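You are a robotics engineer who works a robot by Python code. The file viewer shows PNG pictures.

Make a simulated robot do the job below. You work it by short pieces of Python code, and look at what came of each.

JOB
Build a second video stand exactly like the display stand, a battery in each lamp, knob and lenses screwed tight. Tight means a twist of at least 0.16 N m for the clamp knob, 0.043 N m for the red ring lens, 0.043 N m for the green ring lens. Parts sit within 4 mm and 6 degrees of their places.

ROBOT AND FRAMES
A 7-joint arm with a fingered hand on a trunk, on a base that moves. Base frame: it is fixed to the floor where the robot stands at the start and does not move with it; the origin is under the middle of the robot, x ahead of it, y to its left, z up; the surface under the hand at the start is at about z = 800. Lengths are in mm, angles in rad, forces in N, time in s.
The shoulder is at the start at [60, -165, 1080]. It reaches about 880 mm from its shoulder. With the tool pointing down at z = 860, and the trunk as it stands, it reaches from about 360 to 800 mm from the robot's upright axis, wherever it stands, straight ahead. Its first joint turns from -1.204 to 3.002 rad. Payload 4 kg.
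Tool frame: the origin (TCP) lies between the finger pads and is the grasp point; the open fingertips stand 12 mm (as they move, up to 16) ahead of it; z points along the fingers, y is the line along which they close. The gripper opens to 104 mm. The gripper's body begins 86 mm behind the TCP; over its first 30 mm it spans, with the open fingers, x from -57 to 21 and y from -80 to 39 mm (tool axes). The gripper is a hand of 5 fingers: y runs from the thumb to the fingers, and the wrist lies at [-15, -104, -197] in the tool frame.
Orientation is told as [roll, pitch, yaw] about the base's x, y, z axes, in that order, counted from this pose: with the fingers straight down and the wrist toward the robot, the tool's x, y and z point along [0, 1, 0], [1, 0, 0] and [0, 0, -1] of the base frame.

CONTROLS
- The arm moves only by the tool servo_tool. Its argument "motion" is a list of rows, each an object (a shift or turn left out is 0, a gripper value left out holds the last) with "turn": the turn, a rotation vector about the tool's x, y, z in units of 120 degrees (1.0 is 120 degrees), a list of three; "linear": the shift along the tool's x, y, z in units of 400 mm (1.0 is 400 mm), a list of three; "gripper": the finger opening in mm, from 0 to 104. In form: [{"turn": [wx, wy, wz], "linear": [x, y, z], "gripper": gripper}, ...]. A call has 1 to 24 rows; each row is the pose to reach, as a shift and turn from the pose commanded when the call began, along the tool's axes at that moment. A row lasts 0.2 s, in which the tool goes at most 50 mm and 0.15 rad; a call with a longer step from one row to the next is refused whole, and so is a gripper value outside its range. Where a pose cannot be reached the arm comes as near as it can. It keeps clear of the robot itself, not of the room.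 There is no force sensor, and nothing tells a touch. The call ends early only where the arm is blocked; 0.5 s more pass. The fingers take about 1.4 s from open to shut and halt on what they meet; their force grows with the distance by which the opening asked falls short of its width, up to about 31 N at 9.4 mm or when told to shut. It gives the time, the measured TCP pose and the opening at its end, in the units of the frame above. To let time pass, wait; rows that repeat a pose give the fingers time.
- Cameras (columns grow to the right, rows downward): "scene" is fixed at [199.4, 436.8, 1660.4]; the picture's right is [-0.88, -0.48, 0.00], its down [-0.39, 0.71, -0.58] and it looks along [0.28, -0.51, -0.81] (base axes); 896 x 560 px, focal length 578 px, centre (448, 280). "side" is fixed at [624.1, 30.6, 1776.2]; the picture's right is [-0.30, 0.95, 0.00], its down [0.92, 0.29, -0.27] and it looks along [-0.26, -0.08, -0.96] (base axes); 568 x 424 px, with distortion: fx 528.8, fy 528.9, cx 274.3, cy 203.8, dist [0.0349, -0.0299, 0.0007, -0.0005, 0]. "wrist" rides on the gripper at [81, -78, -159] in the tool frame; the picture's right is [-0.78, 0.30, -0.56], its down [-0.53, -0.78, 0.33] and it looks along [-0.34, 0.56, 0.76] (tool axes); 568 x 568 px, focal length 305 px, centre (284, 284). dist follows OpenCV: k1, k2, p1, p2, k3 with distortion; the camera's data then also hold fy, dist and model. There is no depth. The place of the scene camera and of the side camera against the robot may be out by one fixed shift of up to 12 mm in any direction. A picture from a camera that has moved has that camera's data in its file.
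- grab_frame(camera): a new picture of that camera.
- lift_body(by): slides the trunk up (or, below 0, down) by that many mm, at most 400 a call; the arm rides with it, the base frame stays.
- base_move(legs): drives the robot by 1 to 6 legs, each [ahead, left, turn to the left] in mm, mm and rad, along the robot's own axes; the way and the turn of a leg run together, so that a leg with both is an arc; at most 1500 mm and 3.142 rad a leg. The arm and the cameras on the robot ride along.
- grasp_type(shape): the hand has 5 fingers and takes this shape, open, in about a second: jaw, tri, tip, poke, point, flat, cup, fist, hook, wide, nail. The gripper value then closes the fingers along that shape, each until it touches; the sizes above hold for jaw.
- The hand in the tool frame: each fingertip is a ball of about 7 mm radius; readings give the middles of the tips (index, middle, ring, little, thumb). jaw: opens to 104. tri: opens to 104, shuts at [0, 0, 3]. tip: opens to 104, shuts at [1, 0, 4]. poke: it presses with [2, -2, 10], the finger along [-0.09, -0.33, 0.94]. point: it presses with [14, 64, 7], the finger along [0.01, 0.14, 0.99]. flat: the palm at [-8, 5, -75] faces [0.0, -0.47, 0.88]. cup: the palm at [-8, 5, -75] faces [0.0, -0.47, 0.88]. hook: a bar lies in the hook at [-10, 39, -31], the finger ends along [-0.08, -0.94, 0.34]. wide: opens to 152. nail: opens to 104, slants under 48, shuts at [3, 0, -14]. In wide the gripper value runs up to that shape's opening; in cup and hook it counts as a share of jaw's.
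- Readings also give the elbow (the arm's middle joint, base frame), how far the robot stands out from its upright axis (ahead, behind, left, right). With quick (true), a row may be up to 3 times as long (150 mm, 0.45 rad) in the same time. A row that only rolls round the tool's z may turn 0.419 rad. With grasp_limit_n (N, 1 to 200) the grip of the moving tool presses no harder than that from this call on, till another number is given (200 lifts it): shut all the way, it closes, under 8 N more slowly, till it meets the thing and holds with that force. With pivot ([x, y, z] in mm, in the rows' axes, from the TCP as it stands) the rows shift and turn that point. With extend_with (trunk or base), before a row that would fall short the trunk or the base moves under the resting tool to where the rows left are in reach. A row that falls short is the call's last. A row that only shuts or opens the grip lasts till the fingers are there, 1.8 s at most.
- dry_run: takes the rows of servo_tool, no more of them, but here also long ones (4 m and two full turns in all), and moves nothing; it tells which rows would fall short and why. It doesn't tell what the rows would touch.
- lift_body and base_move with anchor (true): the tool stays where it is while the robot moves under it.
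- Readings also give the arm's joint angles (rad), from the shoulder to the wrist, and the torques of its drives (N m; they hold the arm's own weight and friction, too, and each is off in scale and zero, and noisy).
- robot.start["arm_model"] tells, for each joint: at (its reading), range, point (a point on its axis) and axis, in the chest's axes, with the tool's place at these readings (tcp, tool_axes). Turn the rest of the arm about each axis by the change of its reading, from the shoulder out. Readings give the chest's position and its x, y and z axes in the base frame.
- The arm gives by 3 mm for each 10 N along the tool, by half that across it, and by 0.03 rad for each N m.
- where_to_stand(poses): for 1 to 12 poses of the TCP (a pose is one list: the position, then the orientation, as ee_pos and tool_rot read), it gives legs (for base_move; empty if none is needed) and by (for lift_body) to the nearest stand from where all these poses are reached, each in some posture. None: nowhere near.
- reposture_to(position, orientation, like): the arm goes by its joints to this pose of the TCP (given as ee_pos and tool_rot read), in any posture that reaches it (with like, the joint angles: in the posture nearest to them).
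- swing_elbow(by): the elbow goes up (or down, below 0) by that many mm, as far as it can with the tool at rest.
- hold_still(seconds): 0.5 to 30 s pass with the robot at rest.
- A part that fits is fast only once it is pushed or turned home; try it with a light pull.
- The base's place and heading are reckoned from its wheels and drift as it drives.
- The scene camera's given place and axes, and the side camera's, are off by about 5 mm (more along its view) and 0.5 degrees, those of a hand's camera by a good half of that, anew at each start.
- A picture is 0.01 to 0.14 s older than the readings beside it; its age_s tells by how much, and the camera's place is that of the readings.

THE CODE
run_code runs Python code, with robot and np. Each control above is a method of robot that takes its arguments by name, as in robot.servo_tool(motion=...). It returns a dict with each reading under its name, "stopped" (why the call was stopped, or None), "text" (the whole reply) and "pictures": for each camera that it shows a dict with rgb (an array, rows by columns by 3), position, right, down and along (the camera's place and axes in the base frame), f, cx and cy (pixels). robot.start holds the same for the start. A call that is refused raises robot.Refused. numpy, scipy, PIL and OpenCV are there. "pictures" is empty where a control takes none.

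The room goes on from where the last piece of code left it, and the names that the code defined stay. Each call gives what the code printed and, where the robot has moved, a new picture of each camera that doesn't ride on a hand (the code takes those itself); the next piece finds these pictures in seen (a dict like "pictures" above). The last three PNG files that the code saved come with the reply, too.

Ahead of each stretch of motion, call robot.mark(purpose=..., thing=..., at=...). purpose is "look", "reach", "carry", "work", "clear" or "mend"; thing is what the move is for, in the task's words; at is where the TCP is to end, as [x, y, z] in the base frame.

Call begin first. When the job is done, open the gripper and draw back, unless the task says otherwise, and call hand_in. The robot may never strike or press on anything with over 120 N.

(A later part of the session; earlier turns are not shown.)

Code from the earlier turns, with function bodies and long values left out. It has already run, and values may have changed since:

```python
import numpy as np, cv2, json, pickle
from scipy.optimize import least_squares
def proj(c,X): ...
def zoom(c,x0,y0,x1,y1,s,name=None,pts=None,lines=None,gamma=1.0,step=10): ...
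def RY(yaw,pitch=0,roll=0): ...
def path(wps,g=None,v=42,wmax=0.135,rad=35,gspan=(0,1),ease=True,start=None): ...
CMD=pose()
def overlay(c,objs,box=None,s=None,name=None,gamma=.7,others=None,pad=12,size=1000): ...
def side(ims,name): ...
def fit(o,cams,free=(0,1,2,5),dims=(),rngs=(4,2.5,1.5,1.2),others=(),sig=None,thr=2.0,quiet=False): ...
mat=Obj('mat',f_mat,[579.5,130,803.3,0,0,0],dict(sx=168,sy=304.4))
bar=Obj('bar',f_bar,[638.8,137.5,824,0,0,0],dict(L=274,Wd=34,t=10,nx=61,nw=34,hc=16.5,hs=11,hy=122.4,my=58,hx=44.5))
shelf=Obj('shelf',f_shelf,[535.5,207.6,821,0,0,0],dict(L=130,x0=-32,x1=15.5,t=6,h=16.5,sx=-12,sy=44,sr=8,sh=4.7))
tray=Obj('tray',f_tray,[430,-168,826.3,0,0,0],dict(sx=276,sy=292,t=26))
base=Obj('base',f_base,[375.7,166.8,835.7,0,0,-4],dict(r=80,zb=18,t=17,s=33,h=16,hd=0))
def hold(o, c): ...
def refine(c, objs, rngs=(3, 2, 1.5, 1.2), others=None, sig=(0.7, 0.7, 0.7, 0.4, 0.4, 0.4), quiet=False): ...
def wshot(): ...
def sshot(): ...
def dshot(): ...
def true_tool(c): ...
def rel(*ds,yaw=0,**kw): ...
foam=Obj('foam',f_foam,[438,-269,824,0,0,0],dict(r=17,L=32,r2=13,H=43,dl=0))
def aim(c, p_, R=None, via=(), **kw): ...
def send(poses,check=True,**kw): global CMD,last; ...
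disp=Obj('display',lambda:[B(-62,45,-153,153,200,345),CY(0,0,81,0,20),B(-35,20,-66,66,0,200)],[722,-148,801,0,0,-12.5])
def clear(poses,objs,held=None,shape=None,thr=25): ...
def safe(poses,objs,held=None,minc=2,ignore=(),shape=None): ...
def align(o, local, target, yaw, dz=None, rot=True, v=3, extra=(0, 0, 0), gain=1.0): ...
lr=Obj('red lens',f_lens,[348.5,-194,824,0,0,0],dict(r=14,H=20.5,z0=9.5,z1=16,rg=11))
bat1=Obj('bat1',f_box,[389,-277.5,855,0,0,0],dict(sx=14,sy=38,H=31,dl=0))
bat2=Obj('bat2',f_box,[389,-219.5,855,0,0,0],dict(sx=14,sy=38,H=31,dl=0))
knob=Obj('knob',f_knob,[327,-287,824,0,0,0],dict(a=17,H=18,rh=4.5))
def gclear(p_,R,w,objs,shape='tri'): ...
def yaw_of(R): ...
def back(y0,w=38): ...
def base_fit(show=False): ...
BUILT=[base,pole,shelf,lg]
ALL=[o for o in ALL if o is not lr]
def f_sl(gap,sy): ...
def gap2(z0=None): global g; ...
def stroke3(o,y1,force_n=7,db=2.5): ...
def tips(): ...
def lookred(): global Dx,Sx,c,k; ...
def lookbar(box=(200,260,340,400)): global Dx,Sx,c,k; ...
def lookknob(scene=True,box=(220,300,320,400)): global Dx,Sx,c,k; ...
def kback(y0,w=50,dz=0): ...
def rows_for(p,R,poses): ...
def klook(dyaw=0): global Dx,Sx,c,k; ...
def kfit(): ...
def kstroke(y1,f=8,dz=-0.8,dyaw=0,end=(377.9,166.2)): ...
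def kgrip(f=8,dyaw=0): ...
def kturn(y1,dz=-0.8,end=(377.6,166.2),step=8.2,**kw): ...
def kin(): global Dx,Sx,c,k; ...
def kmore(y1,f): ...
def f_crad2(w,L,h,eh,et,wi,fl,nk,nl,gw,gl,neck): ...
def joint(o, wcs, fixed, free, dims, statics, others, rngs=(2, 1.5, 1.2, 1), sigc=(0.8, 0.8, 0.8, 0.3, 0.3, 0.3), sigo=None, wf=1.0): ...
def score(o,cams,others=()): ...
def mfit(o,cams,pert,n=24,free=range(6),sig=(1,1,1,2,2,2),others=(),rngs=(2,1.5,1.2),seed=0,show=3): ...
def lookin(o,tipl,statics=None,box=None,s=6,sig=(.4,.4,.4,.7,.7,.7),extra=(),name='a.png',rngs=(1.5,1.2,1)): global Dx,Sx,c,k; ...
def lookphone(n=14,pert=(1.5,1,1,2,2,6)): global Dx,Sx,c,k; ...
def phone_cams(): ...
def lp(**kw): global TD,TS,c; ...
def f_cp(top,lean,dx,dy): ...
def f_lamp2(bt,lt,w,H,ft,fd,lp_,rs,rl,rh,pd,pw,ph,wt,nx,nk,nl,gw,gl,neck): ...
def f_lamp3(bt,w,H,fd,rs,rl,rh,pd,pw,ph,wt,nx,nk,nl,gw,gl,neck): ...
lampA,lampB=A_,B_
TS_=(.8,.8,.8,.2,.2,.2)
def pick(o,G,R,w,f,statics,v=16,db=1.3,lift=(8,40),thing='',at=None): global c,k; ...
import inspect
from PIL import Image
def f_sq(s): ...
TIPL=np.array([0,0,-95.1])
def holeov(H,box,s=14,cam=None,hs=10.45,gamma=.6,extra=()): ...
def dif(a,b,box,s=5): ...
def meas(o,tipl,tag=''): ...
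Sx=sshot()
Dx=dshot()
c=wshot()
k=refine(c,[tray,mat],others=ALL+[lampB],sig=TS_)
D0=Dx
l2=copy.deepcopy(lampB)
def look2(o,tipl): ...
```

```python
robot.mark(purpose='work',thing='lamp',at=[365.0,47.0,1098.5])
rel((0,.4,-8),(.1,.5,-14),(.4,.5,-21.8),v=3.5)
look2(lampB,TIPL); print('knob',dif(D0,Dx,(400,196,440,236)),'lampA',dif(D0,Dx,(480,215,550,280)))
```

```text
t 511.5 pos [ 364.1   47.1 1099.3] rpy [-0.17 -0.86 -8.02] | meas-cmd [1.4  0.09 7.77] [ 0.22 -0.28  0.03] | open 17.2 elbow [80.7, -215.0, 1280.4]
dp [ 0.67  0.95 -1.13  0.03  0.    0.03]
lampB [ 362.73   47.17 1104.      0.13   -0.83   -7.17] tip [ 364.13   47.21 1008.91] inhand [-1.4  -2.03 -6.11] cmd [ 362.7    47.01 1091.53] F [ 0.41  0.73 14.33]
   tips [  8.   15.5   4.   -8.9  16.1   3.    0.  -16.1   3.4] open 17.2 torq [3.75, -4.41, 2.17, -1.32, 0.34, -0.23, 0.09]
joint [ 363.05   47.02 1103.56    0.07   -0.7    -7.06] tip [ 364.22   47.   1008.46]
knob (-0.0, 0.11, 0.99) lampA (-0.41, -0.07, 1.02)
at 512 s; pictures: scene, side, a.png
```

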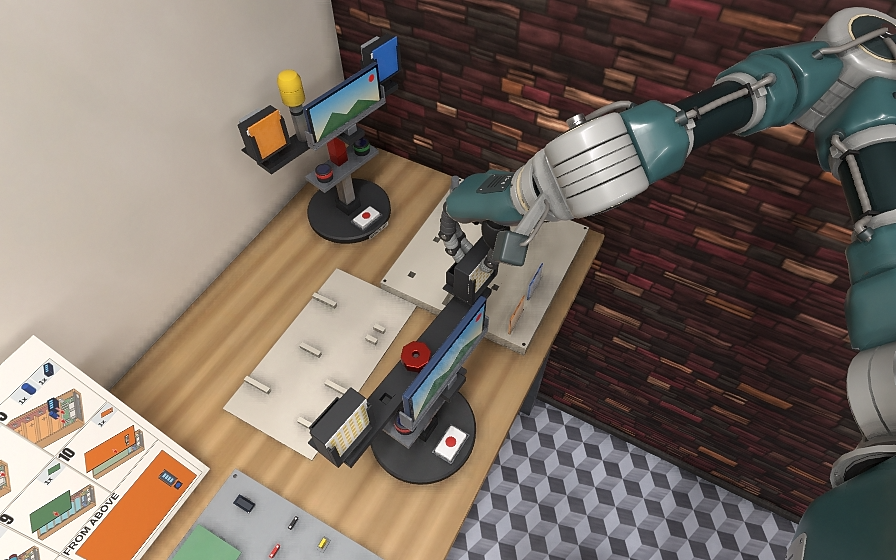

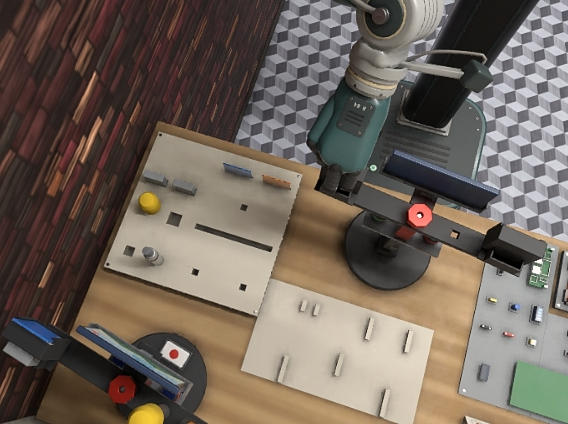

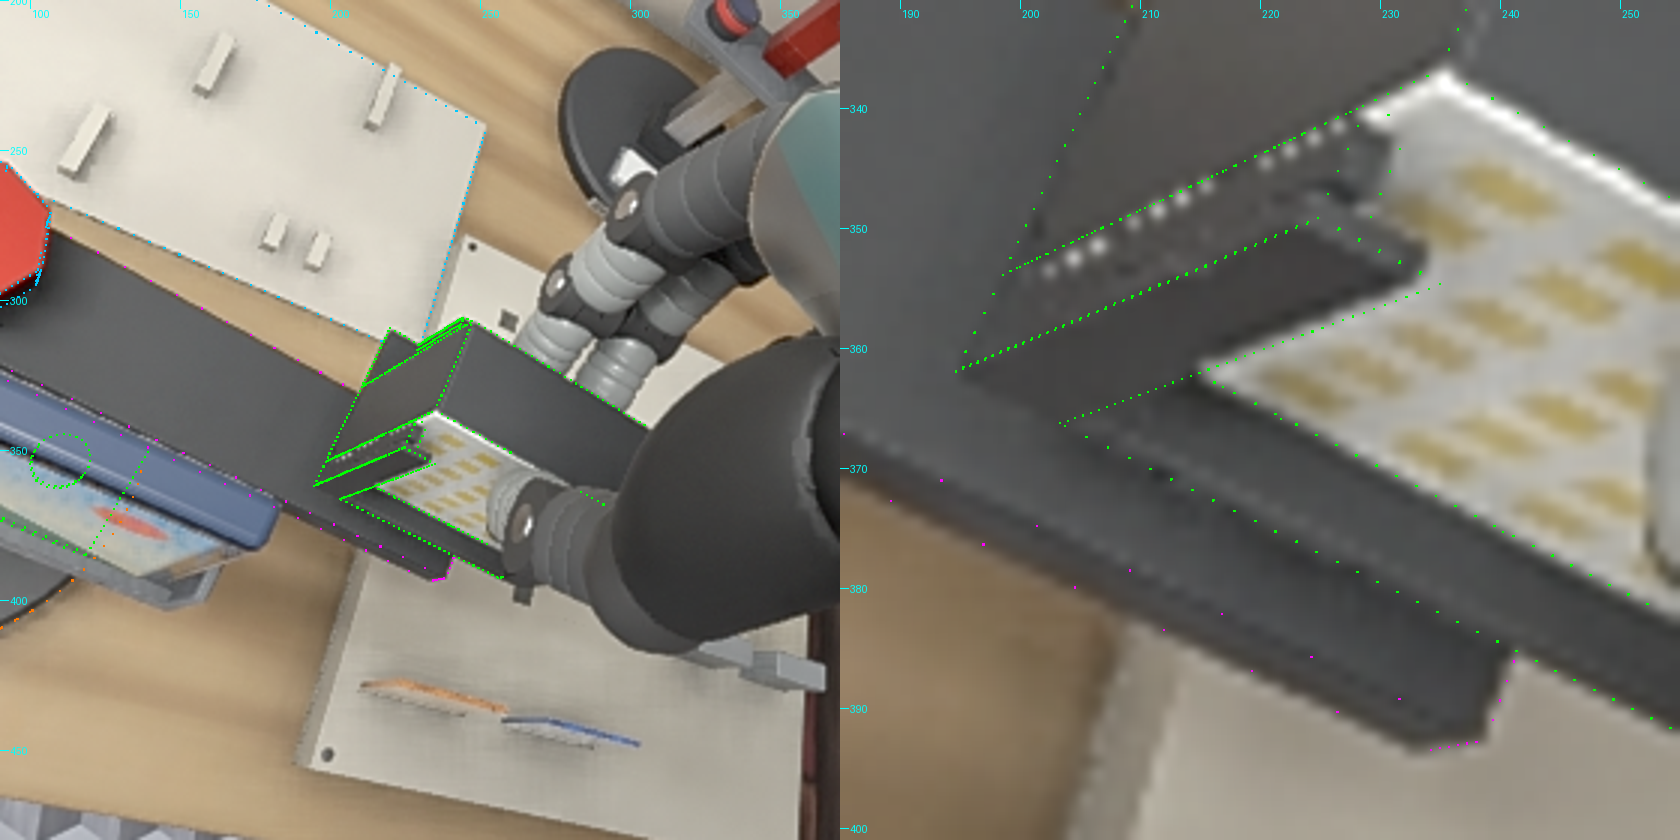

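```python
p0=CMD[0].copy()
send([(p0+[0,0,z],CMD[1],0) for z in (-1.5,-2.2,2,6.5,9.5,10.6)])
look2(lampB,TIPL); print(true_tool(c)[0])
```

```text
dp [-0.43 -0.98 -1.93  0.08 -0.01 -0.06]
lampB [ 363.21   47.29 1103.82   -0.06   -0.65   -7.11] tip [ 364.27   47.05 1008.73] inhand [-0.39 -2.05 -4.34] cmd [ 362.7    47.01 1102.13] F [-1.14  1.53 -3.43]
   tips [  9.2  14.8   4.3  -9.1  16.4   4.5   0.9 -17.1   2.7] open 15.9 torq [11.41, -5.01, 8.94, -3.53, -1.4, -0.06, 0.18]
joint [ 363.45   47.27 1103.43   -0.27   -0.7    -7.03] tip [ 364.55   46.68 1008.34]
[ 365.32   47.37 1099.5 ]
at 513 s; pictures: scene, side, a.png
```

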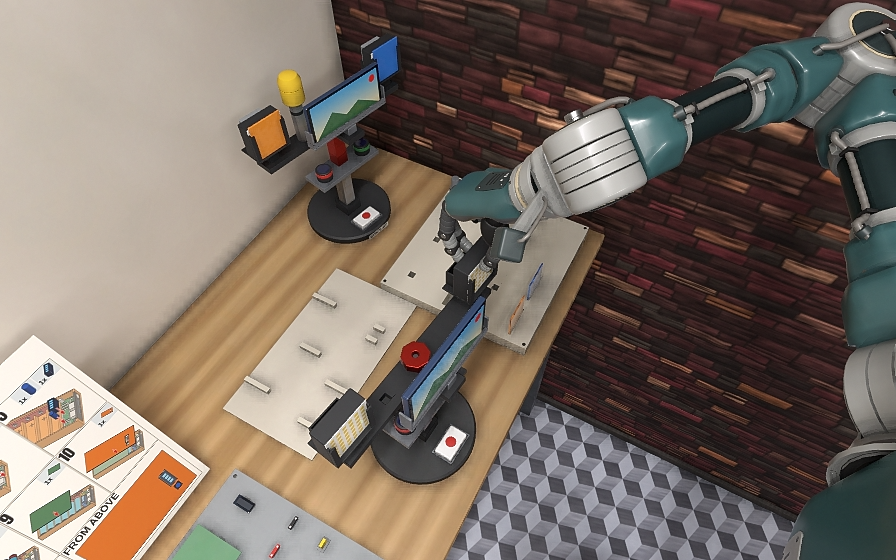

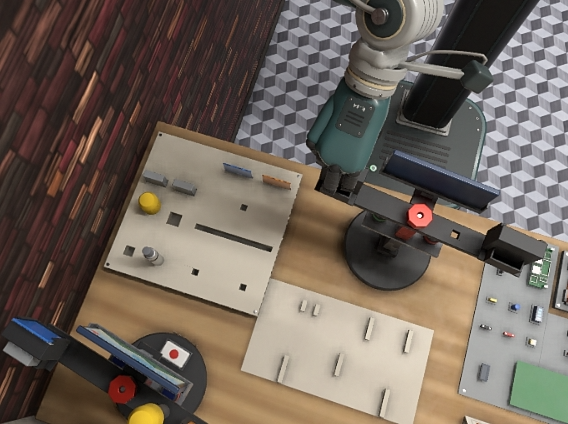

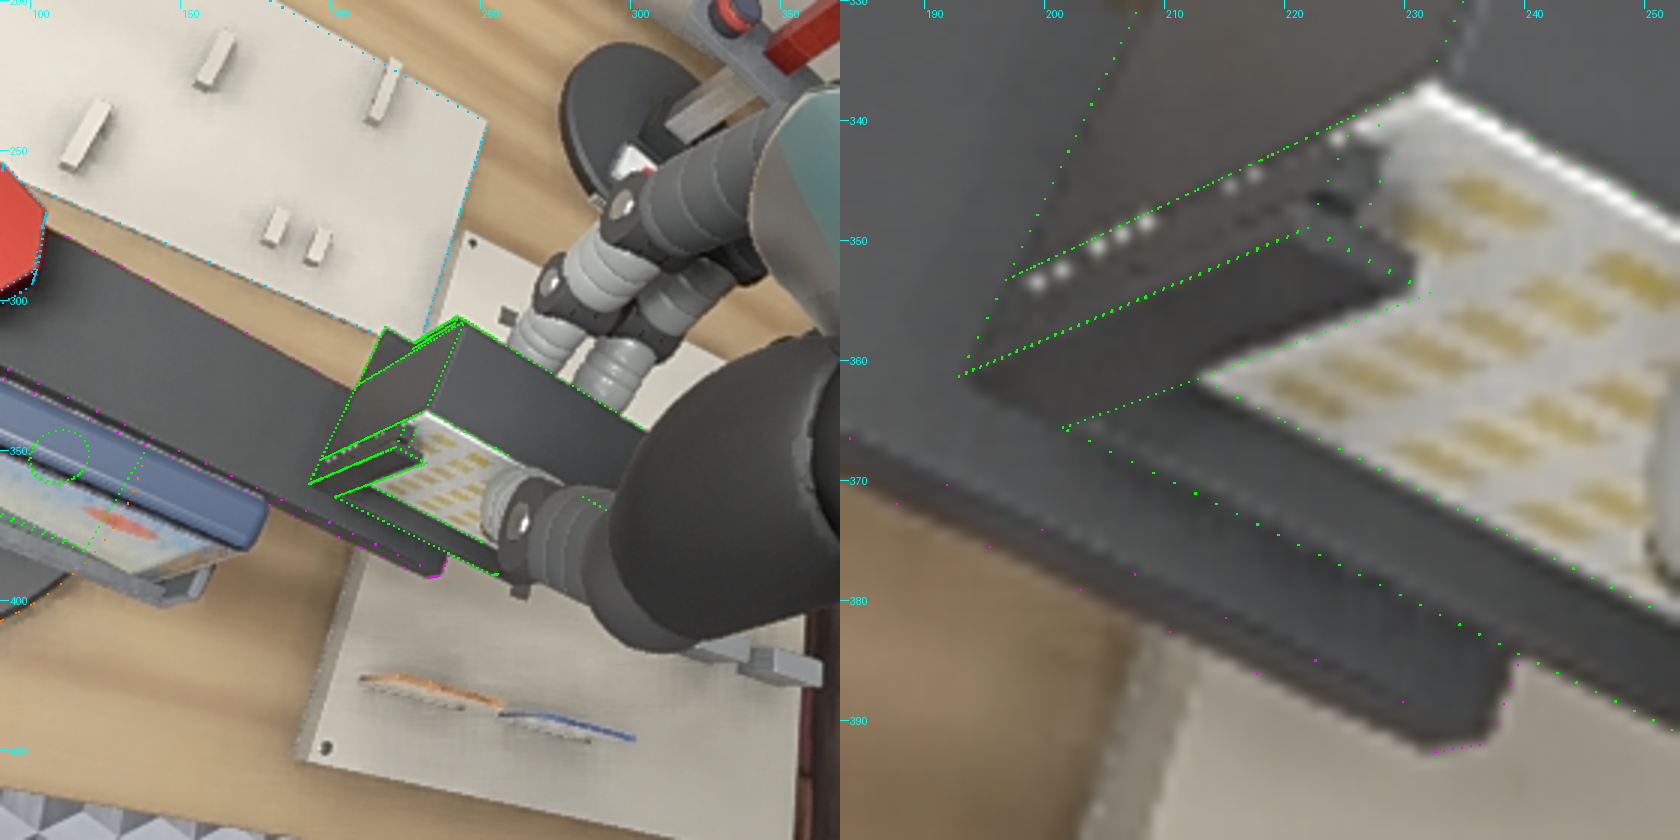

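```python
robot.mark(purpose='clear',thing='lamp',at=[365.0,47.0,1150.0])
send([(CMD[0]+[0,0,-2],CMD[1],16),(CMD[0]+[0,0,-2],CMD[1],43)]); tips()
lampB.pose=np.array([363.5,47,1103.4,0,-.3,-7.05]); BUILT.append(lampB)
c=wshot(); Sx=sshot(); Sx['cam']='scene'; Dx=dshot(); Dx['cam']='side'
k=refine(c,[bar,knob,base,shelf,lr,mat],others=BUILT+[mat],quiet=True)
fit(lampB,[k,Sx],free=range(6),rngs=(2,1.5,1.2,1),sig=[1,1,1,1,1,1],others=BUILT)
side([zoom(Sx,420,160,540,310,6,gamma=.7),zoom(c,220,230,380,430,4.5,gamma=.8)],'a.png')
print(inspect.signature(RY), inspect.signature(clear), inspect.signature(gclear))
import dis
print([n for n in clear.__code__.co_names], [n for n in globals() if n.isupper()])
```

```text
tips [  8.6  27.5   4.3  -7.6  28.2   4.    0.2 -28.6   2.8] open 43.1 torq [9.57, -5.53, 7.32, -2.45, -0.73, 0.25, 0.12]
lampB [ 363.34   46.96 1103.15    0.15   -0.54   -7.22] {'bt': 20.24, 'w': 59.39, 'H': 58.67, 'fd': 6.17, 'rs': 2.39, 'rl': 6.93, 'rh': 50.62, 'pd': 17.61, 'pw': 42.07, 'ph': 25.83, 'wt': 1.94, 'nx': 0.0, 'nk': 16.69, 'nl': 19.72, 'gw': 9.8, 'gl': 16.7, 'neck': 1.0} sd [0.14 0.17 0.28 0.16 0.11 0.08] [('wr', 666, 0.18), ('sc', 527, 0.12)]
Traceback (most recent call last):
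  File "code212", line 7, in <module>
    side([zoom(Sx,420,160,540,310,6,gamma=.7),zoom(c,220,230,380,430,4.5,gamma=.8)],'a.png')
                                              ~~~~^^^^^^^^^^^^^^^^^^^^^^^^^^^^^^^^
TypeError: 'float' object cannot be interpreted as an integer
at 515 s; pictures: scene, side
```

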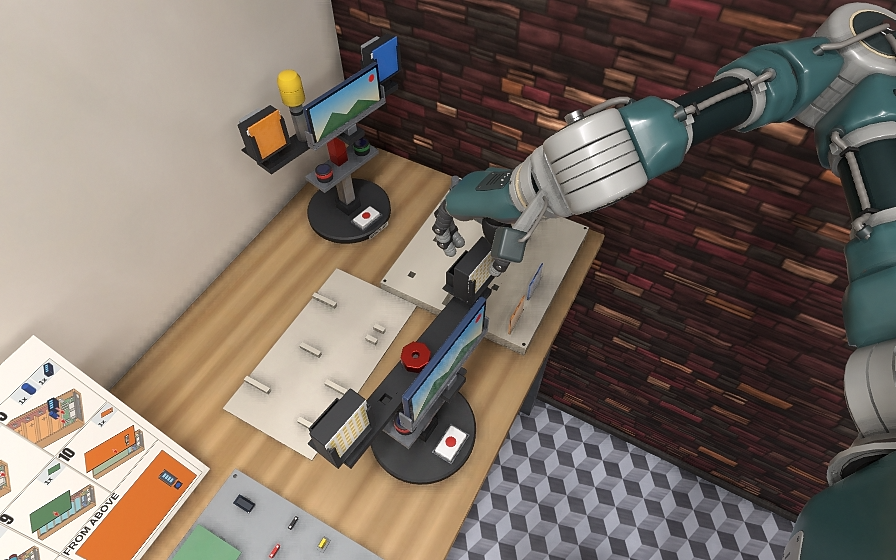

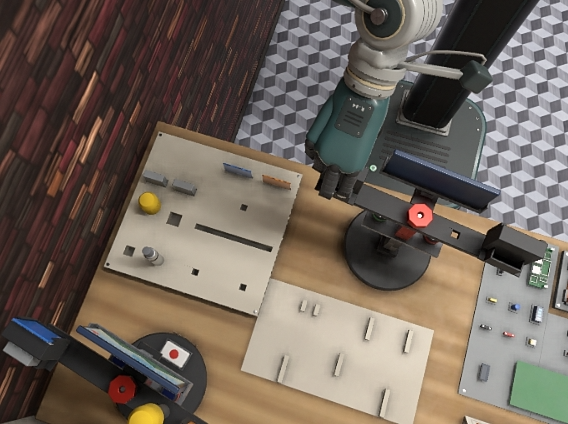

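```python
side([zoom(Sx,420,180,530,300,8,gamma=.7),zoom(c,220,230,380,430,5,gamma=.8)],'a.png')
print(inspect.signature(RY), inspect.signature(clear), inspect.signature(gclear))
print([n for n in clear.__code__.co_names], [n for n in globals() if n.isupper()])
```

```text
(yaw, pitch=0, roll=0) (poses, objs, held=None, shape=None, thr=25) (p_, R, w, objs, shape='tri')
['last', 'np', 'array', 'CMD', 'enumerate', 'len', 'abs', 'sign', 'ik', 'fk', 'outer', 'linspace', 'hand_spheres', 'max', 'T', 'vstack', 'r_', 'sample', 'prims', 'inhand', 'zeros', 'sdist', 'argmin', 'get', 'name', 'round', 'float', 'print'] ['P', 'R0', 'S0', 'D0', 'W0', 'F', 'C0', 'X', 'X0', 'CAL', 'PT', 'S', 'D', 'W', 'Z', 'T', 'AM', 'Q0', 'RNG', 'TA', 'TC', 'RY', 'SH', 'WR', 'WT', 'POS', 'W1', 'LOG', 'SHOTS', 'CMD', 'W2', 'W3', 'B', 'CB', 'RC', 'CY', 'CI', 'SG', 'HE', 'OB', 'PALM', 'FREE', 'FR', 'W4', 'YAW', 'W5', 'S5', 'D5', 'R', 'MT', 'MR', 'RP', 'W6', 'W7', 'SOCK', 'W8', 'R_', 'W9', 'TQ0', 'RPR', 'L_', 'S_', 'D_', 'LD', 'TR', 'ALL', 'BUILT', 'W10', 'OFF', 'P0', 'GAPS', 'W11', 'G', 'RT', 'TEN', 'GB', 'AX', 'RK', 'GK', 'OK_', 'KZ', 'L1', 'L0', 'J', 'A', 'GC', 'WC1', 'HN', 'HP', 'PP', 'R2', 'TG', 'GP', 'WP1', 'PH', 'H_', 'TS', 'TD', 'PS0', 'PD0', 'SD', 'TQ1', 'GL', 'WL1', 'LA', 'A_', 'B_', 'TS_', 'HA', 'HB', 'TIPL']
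at 515 s; pictures: a.png
```

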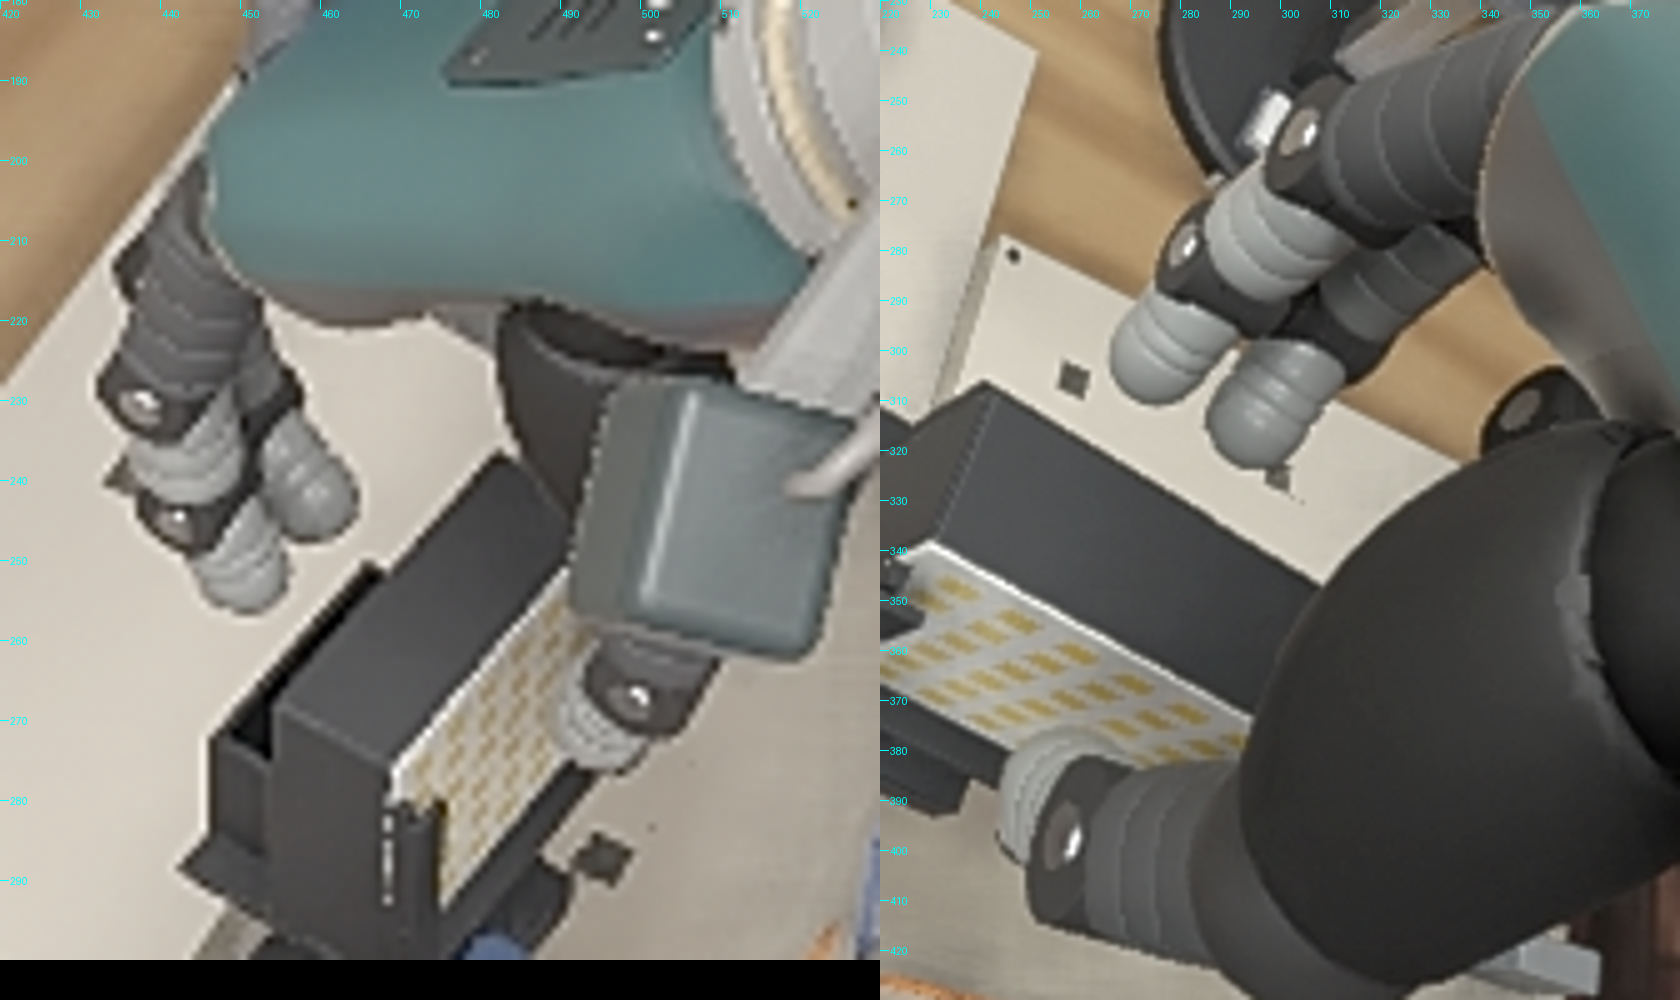

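```python
def tri2(cams,uvs):
    f=lambda p:np.concatenate([np.array(proj(cm,p)).ravel()-np.array(uv) for cm,uv in zip(cams,uvs)])
    r=least_squares(f,true_tool(c)[0]); return r.x,np.abs(r.fun).max()
tp,tR=true_tool(c)
for nm,us,uw in [('idx PIP',(438,230.3),(303.5,256)),('idx DIP',(442.3,244.7),(281,279)),('thumb IP',(499,266.8),(256,397)),('idx tip',(450.5,251),(276.5,300.5)),('mid tip',(459,242.5),(295,313))]:
    p,e_=tri2([Sx,k],[us,uw]); print(nm,tR.T@(p-tp),e_)
def reach(p,R):
    return robot.dry_run(motion=rows_for(CMD[0],CMD[1],[(np.array(p,float),R)]))['text'][:260]
for p,y in [((390,-221,850),-90),((390,-277,850),-90),((384,44,1093),-97),((384,44,1150),-97),((413,286,1093),-98),((413,286,1150),-98)]:
    print(p,y,reach(p,RY(y)))
```

```text
idx PIP [ 20.19  37.93 -38.26] 0.9428826102686685
idx DIP [ 18.1   33.18 -13.97] 0.6452319065237759
thumb IP [ 14.75 -42.5  -29.4 ] 0.26888909557413854
idx tip [ 9.19 27.67  1.66] 0.042692563887726465
mid tip [-6.06 26.17 -0.37] 0.014843150276647066
(390, -221, 850) -90 every row is in reach
fingertips at the last pose, as now bent (base frame): [[399.0, -249.0, 845.0], [382.0, -249.0, 845.0], [366.0, -214.0, 904.0], [355.0, -213.0, 911.0], [391.0, -192.0, 846.0]]
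(390, -277, 850) -90 every row is in reach
fingertips at the last pose, as now bent (base frame): [[399.0, -305.0, 845.0], [382.0, -305.0, 845.0], [366.0, -270.0, 904.0], [355.0, -269.0, 911.0], [390.0, -248.0, 846.0]]
(384, 44, 1093) -97 every row is in reach
fingertips at the last pose, as now bent (base frame): [[391.0, 15.0, 1088.0], [374.0, 17.0, 1088.0], [362.0, 54.0, 1147.0], [351.0, 56.0, 1154.0], [389.0, 73.0, 1089.0]]
(384, 44, 1150) -97 every row is in reach
fingertips at the last pose, as now bent (base frame): [[391.0, 15.0, 1145.0], [374.0, 17.0, 1145.0], [362.0, 54.0, 1204.0], [351.0, 56.0, 1211.0], [389.0, 72.0, 1146.0]]
(413, 286, 1093) -98 every row is in reach
fingertips at the last pose, as now bent (base frame): [[420.0, 257.0, 1088.0], [403.0, 259.0, 1088.0], [391.0, 296.0, 1148.0], [380.0, 299.0, 1155.0], [419.0, 314.0, 1089.0]]
(413, 286, 1150) -98 every row is in reach
fingertips at the last pose, as now bent (base frame): [[420.0, 257.0, 1145.0], [403.0, 259.0, 1145.0], [391.0, 296.0, 1205.0], [381.0, 299.0, 1212.0], [419.0, 314.0, 1146.0]]
at 515 s; pictures: scene, side
```

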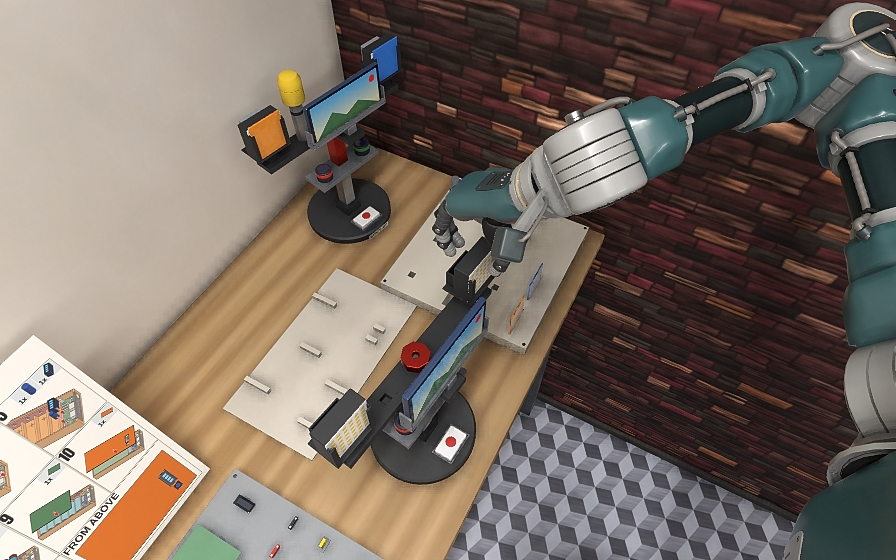

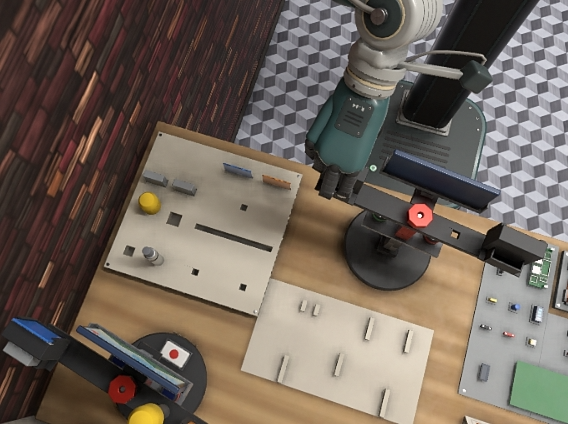

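```python
rel((0,0,20),(4,-6,50),v=22)
last=robot.grasp_type(shape='tip'); print(last['fingertips'],last['opening'])
print(bat1.pose,bat1.dims,bat2.pose,bat2.dims)
Rg=RY(-90)
ps=path([(np.array([392,-90,1130.]),RY(-35)),(np.array([391,-205,990.]),RY(-84)),(np.array([390.5,-219.5,930.]),Rg),(np.array([390.5,-219.5,885.]),Rg)],g=45,gspan=(0,.7),v=36,rad=30)
safe(ps,ALL+BUILT+[disp])
```

```text
t 516.3 pos [ 368.1   42.3 1148.8] rpy [-0.29 -0.52 -7.96] | meas-cmd [ 1.4   1.29 -1.33] [0.16 0.07 0.08] | open 43.1 elbow [77.9, -215.3, 1299.3]
[[0.1, 57.6, 1.4], [-9.0, -3.0, -45.0], [-24.7, -6.8, -55.1], [-35.6, -7.6, -62.3], [0.1, -58.7, 2.2]] 96.3
[ 390.3  -277.42  854.17    0.      0.      0.  ] {'sx': np.float64(13.062516575302567), 'sy': np.float64(37.934101314131816), 'H': 31, 'dl': 0} [ 390.02 -220.62  853.49    0.      0.      0.  ] {'sx': np.float64(12.707456279648488), 'sy': np.float64(36.9985978659142), 'H': 31, 'dl': 0}
15 rows; clearance {'bat1': (21.8, 'tip', 14), 'bat2': (22.7, 'tip', 14)}
at 517 s; pictures: scene, side
```

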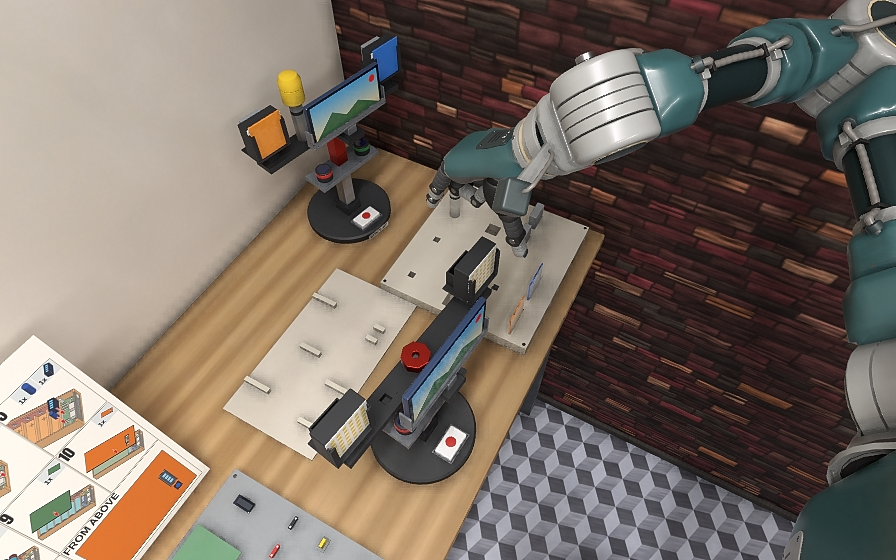

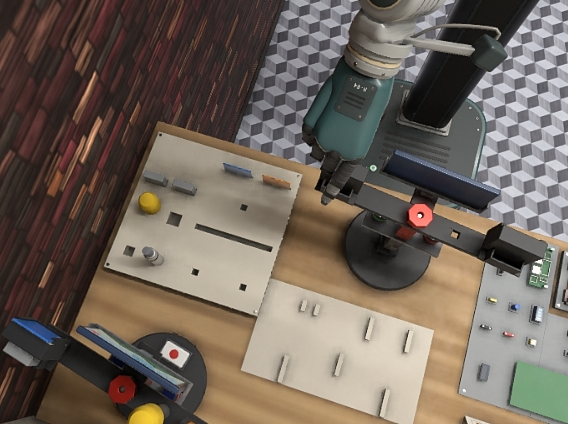

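```python
robot.mark(purpose='reach',thing='battery',at=[392.0,-220.0,852.0])
send(ps); tips(); print(last['fingertips'])
c=wshot(); Sx=sshot(); Sx['cam']='scene'; Dx=dshot(); Dx['cam']='side'
k=refine(c,[tray,mat,bat1,bat2,foam],others=ALL,sig=TS_); print(true_tool(c)[0],CMD[0])
Image.fromarray(c['rgb']).resize((1136,1136),Image.LANCZOS).save('b.png')
side([overlay(k,[bat1,bat2,tray,foam],(170,260,330,420),6),zoom(c,170,260,330,420,6)],'a.png')
```

```text
tips [ -0.1  29.7   5.2  -8.9  -3.8 -46.9   0.1 -31.1   3.2] open 44.8 torq [12.31, -1.01, 7.24, -1.25, -0.65, -0.5, 0.14]
[[-0.1, 29.7, 5.2], [-8.9, -3.8, -46.9], [-25.6, -6.7, -56.0], [-35.6, -7.6, -62.3], [0.1, -31.1, 3.2]]
dp [-1.39  1.29 -0.17 -0.   -0.   -0.01] [('tray', 39), ('bat1', 136), ('bat2', 167), ('foam', 181)]
[ 389.21 -220.9   882.8 ] [ 390.5 -219.5  885. ]
at 521 s; pictures: scene, side, b.png, a.png
```

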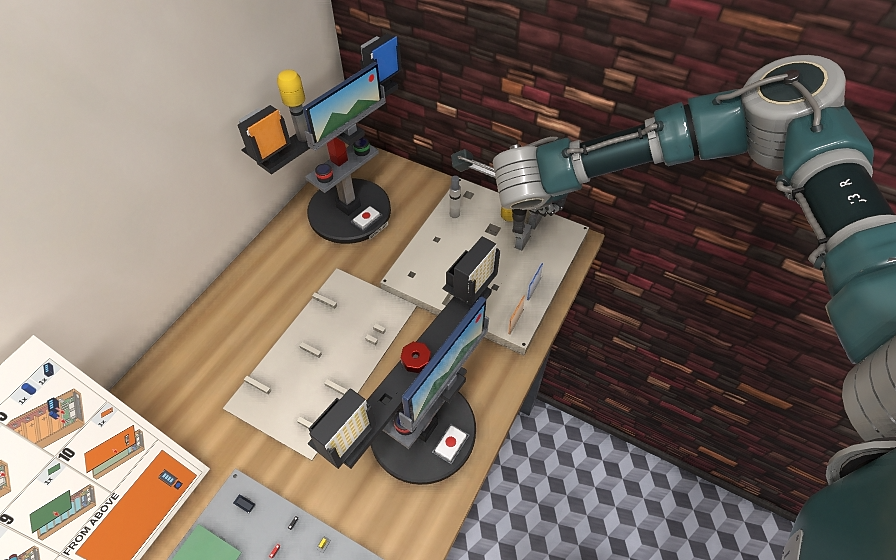

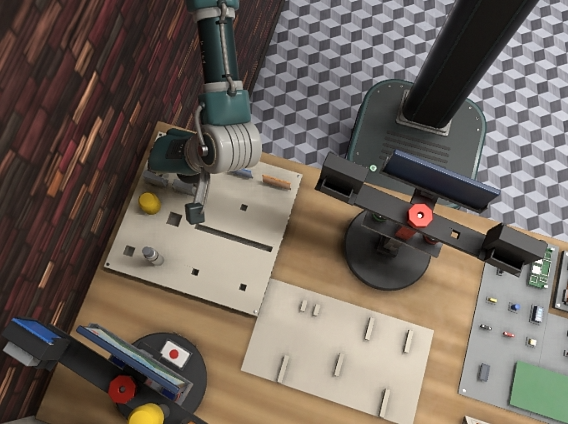

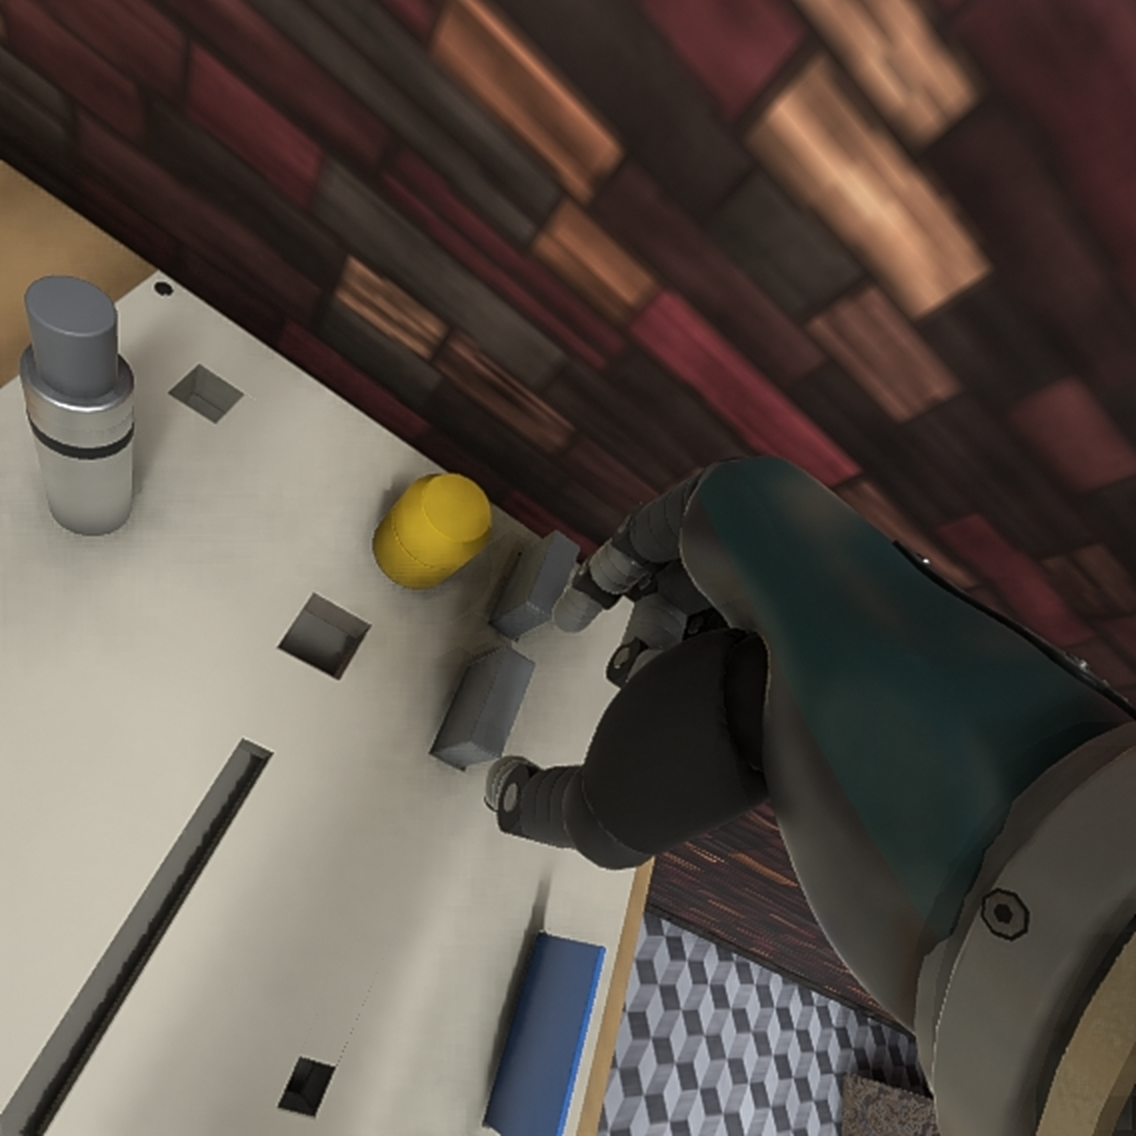

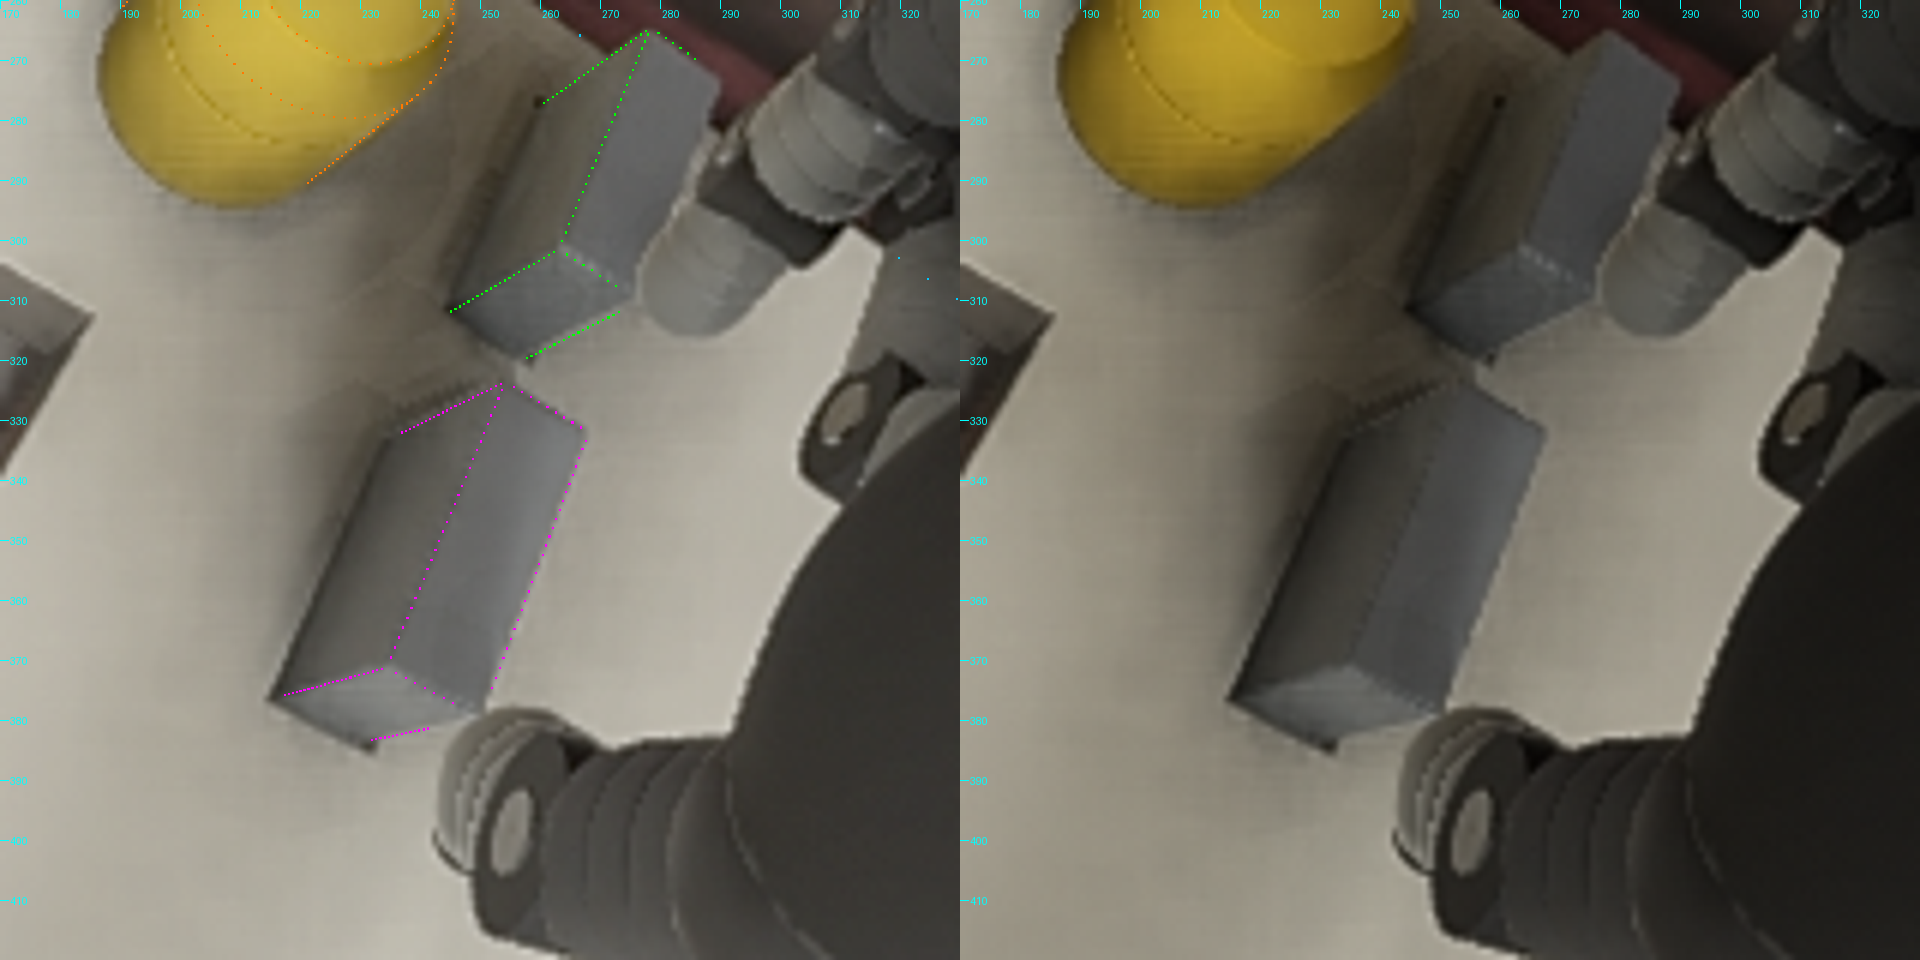

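```python
WB1=c; KB1=k
for b in (bat2,bat1):
    fit(b,[k],free=[0,1,3,4,5],dims=['sx','sy'],rngs=(1.5,1.2,1),sig=[.5,.5,1,1,1],others=ALL)
GBt=np.array([bat2.pose[0]+2.0,bat2.pose[1]+1.7,852.6])
aim(c,GBt+[0,0,12.5],RY(-90),v=10)
c=wshot(); k=refine(c,[tray,bat1,bat2,foam],others=ALL,sig=TS_); print(true_tool(c)[0],GBt)
side([overlay(k,[bat1,bat2,tray,foam],(190,270,330,410),6),zoom(c,190,270,330,410,6,gamma=.7)],'a.png')
```

```text
Traceback (most recent call last):
  File "code217", line 3, in <module>
    fit(b,[k],free=[0,1,3,4,5],dims=['sx','sy'],rngs=(1.5,1.2,1),sig=[.5,.5,1,1,1],others=ALL)
    ~~~^^^^^^^^^^^^^^^^^^^^^^^^^^^^^^^^^^^^^^^^^^^^^^^^^^^^^^^^^^^^^^^^^^^^^^^^^^^^^^^^^^^^^^^
ValueError: operands could not be broadcast together with shapes (7,) (5,)
at 521 s; pictures: none, as the robot has not moved
```

```python
for b in (bat2,bat1):
    fit(b,[k],free=[0,1,3,4,5],dims=['sx','sy'],rngs=(1.5,1.2,1),sig=[.5,.5,1,1,1,.5,.5],others=ALL)
GBt=np.array([bat2.pose[0]+2.0,bat2.pose[1]+1.7,852.6])
assert abs(GBt[0]-392)<1 and abs(GBt[1]+219)<1.2
aim(c,GBt+[0,0,12.5],RY(-90),v=10)
c=wshot(); k=refine(c,[tray,bat1,bat2,foam],others=ALL,sig=TS_); print(true_tool(c)[0],GBt)
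side([overlay(k,[bat1,bat2,tray,foam],(190,270,330,410),6),zoom(c,190,270,330,410,6,gamma=.7)],'a.png')
```

```text
bat2 [ 389.99 -221.66  853.49    0.03    0.29    0.08] {'sx': 12.45, 'sy': 38.47, 'H': 31.0, 'dl': 0.0} sd [0.09 0.21 0.49 0.34 0.39 0.16 0.35] [('wr', 172, 0.1)]
bat1 [ 390.69 -277.22  854.17    0.34    0.46   -1.19] {'sx': 11.74, 'sy': 38.03, 'H': 31.0, 'dl': 0.0} sd [0.26 0.33 0.95 0.59 0.66 0.26 0.4 ] [('wr', 133, 0.18)]
 t 522.5 pos [ 392.9 -218.9  867. ] rpy [ -0.06   0.11 -89.95] | meas-cmd [-0.38 -0.34 -0.3 ] [0.27 0.15 0.09] | open 44.8 elbow [109.9, -206.5, 1220.2]
dp [-1.63  0.3  -0.48  0.01  0.   -0.  ] [('tray', 32), ('bat1', 78), ('bat2', 161), ('foam', 193)]
[ 391.62 -219.78  865.81] [ 391.99 -219.96  852.6 ]
at 523 s; pictures: scene, side, a.png
```

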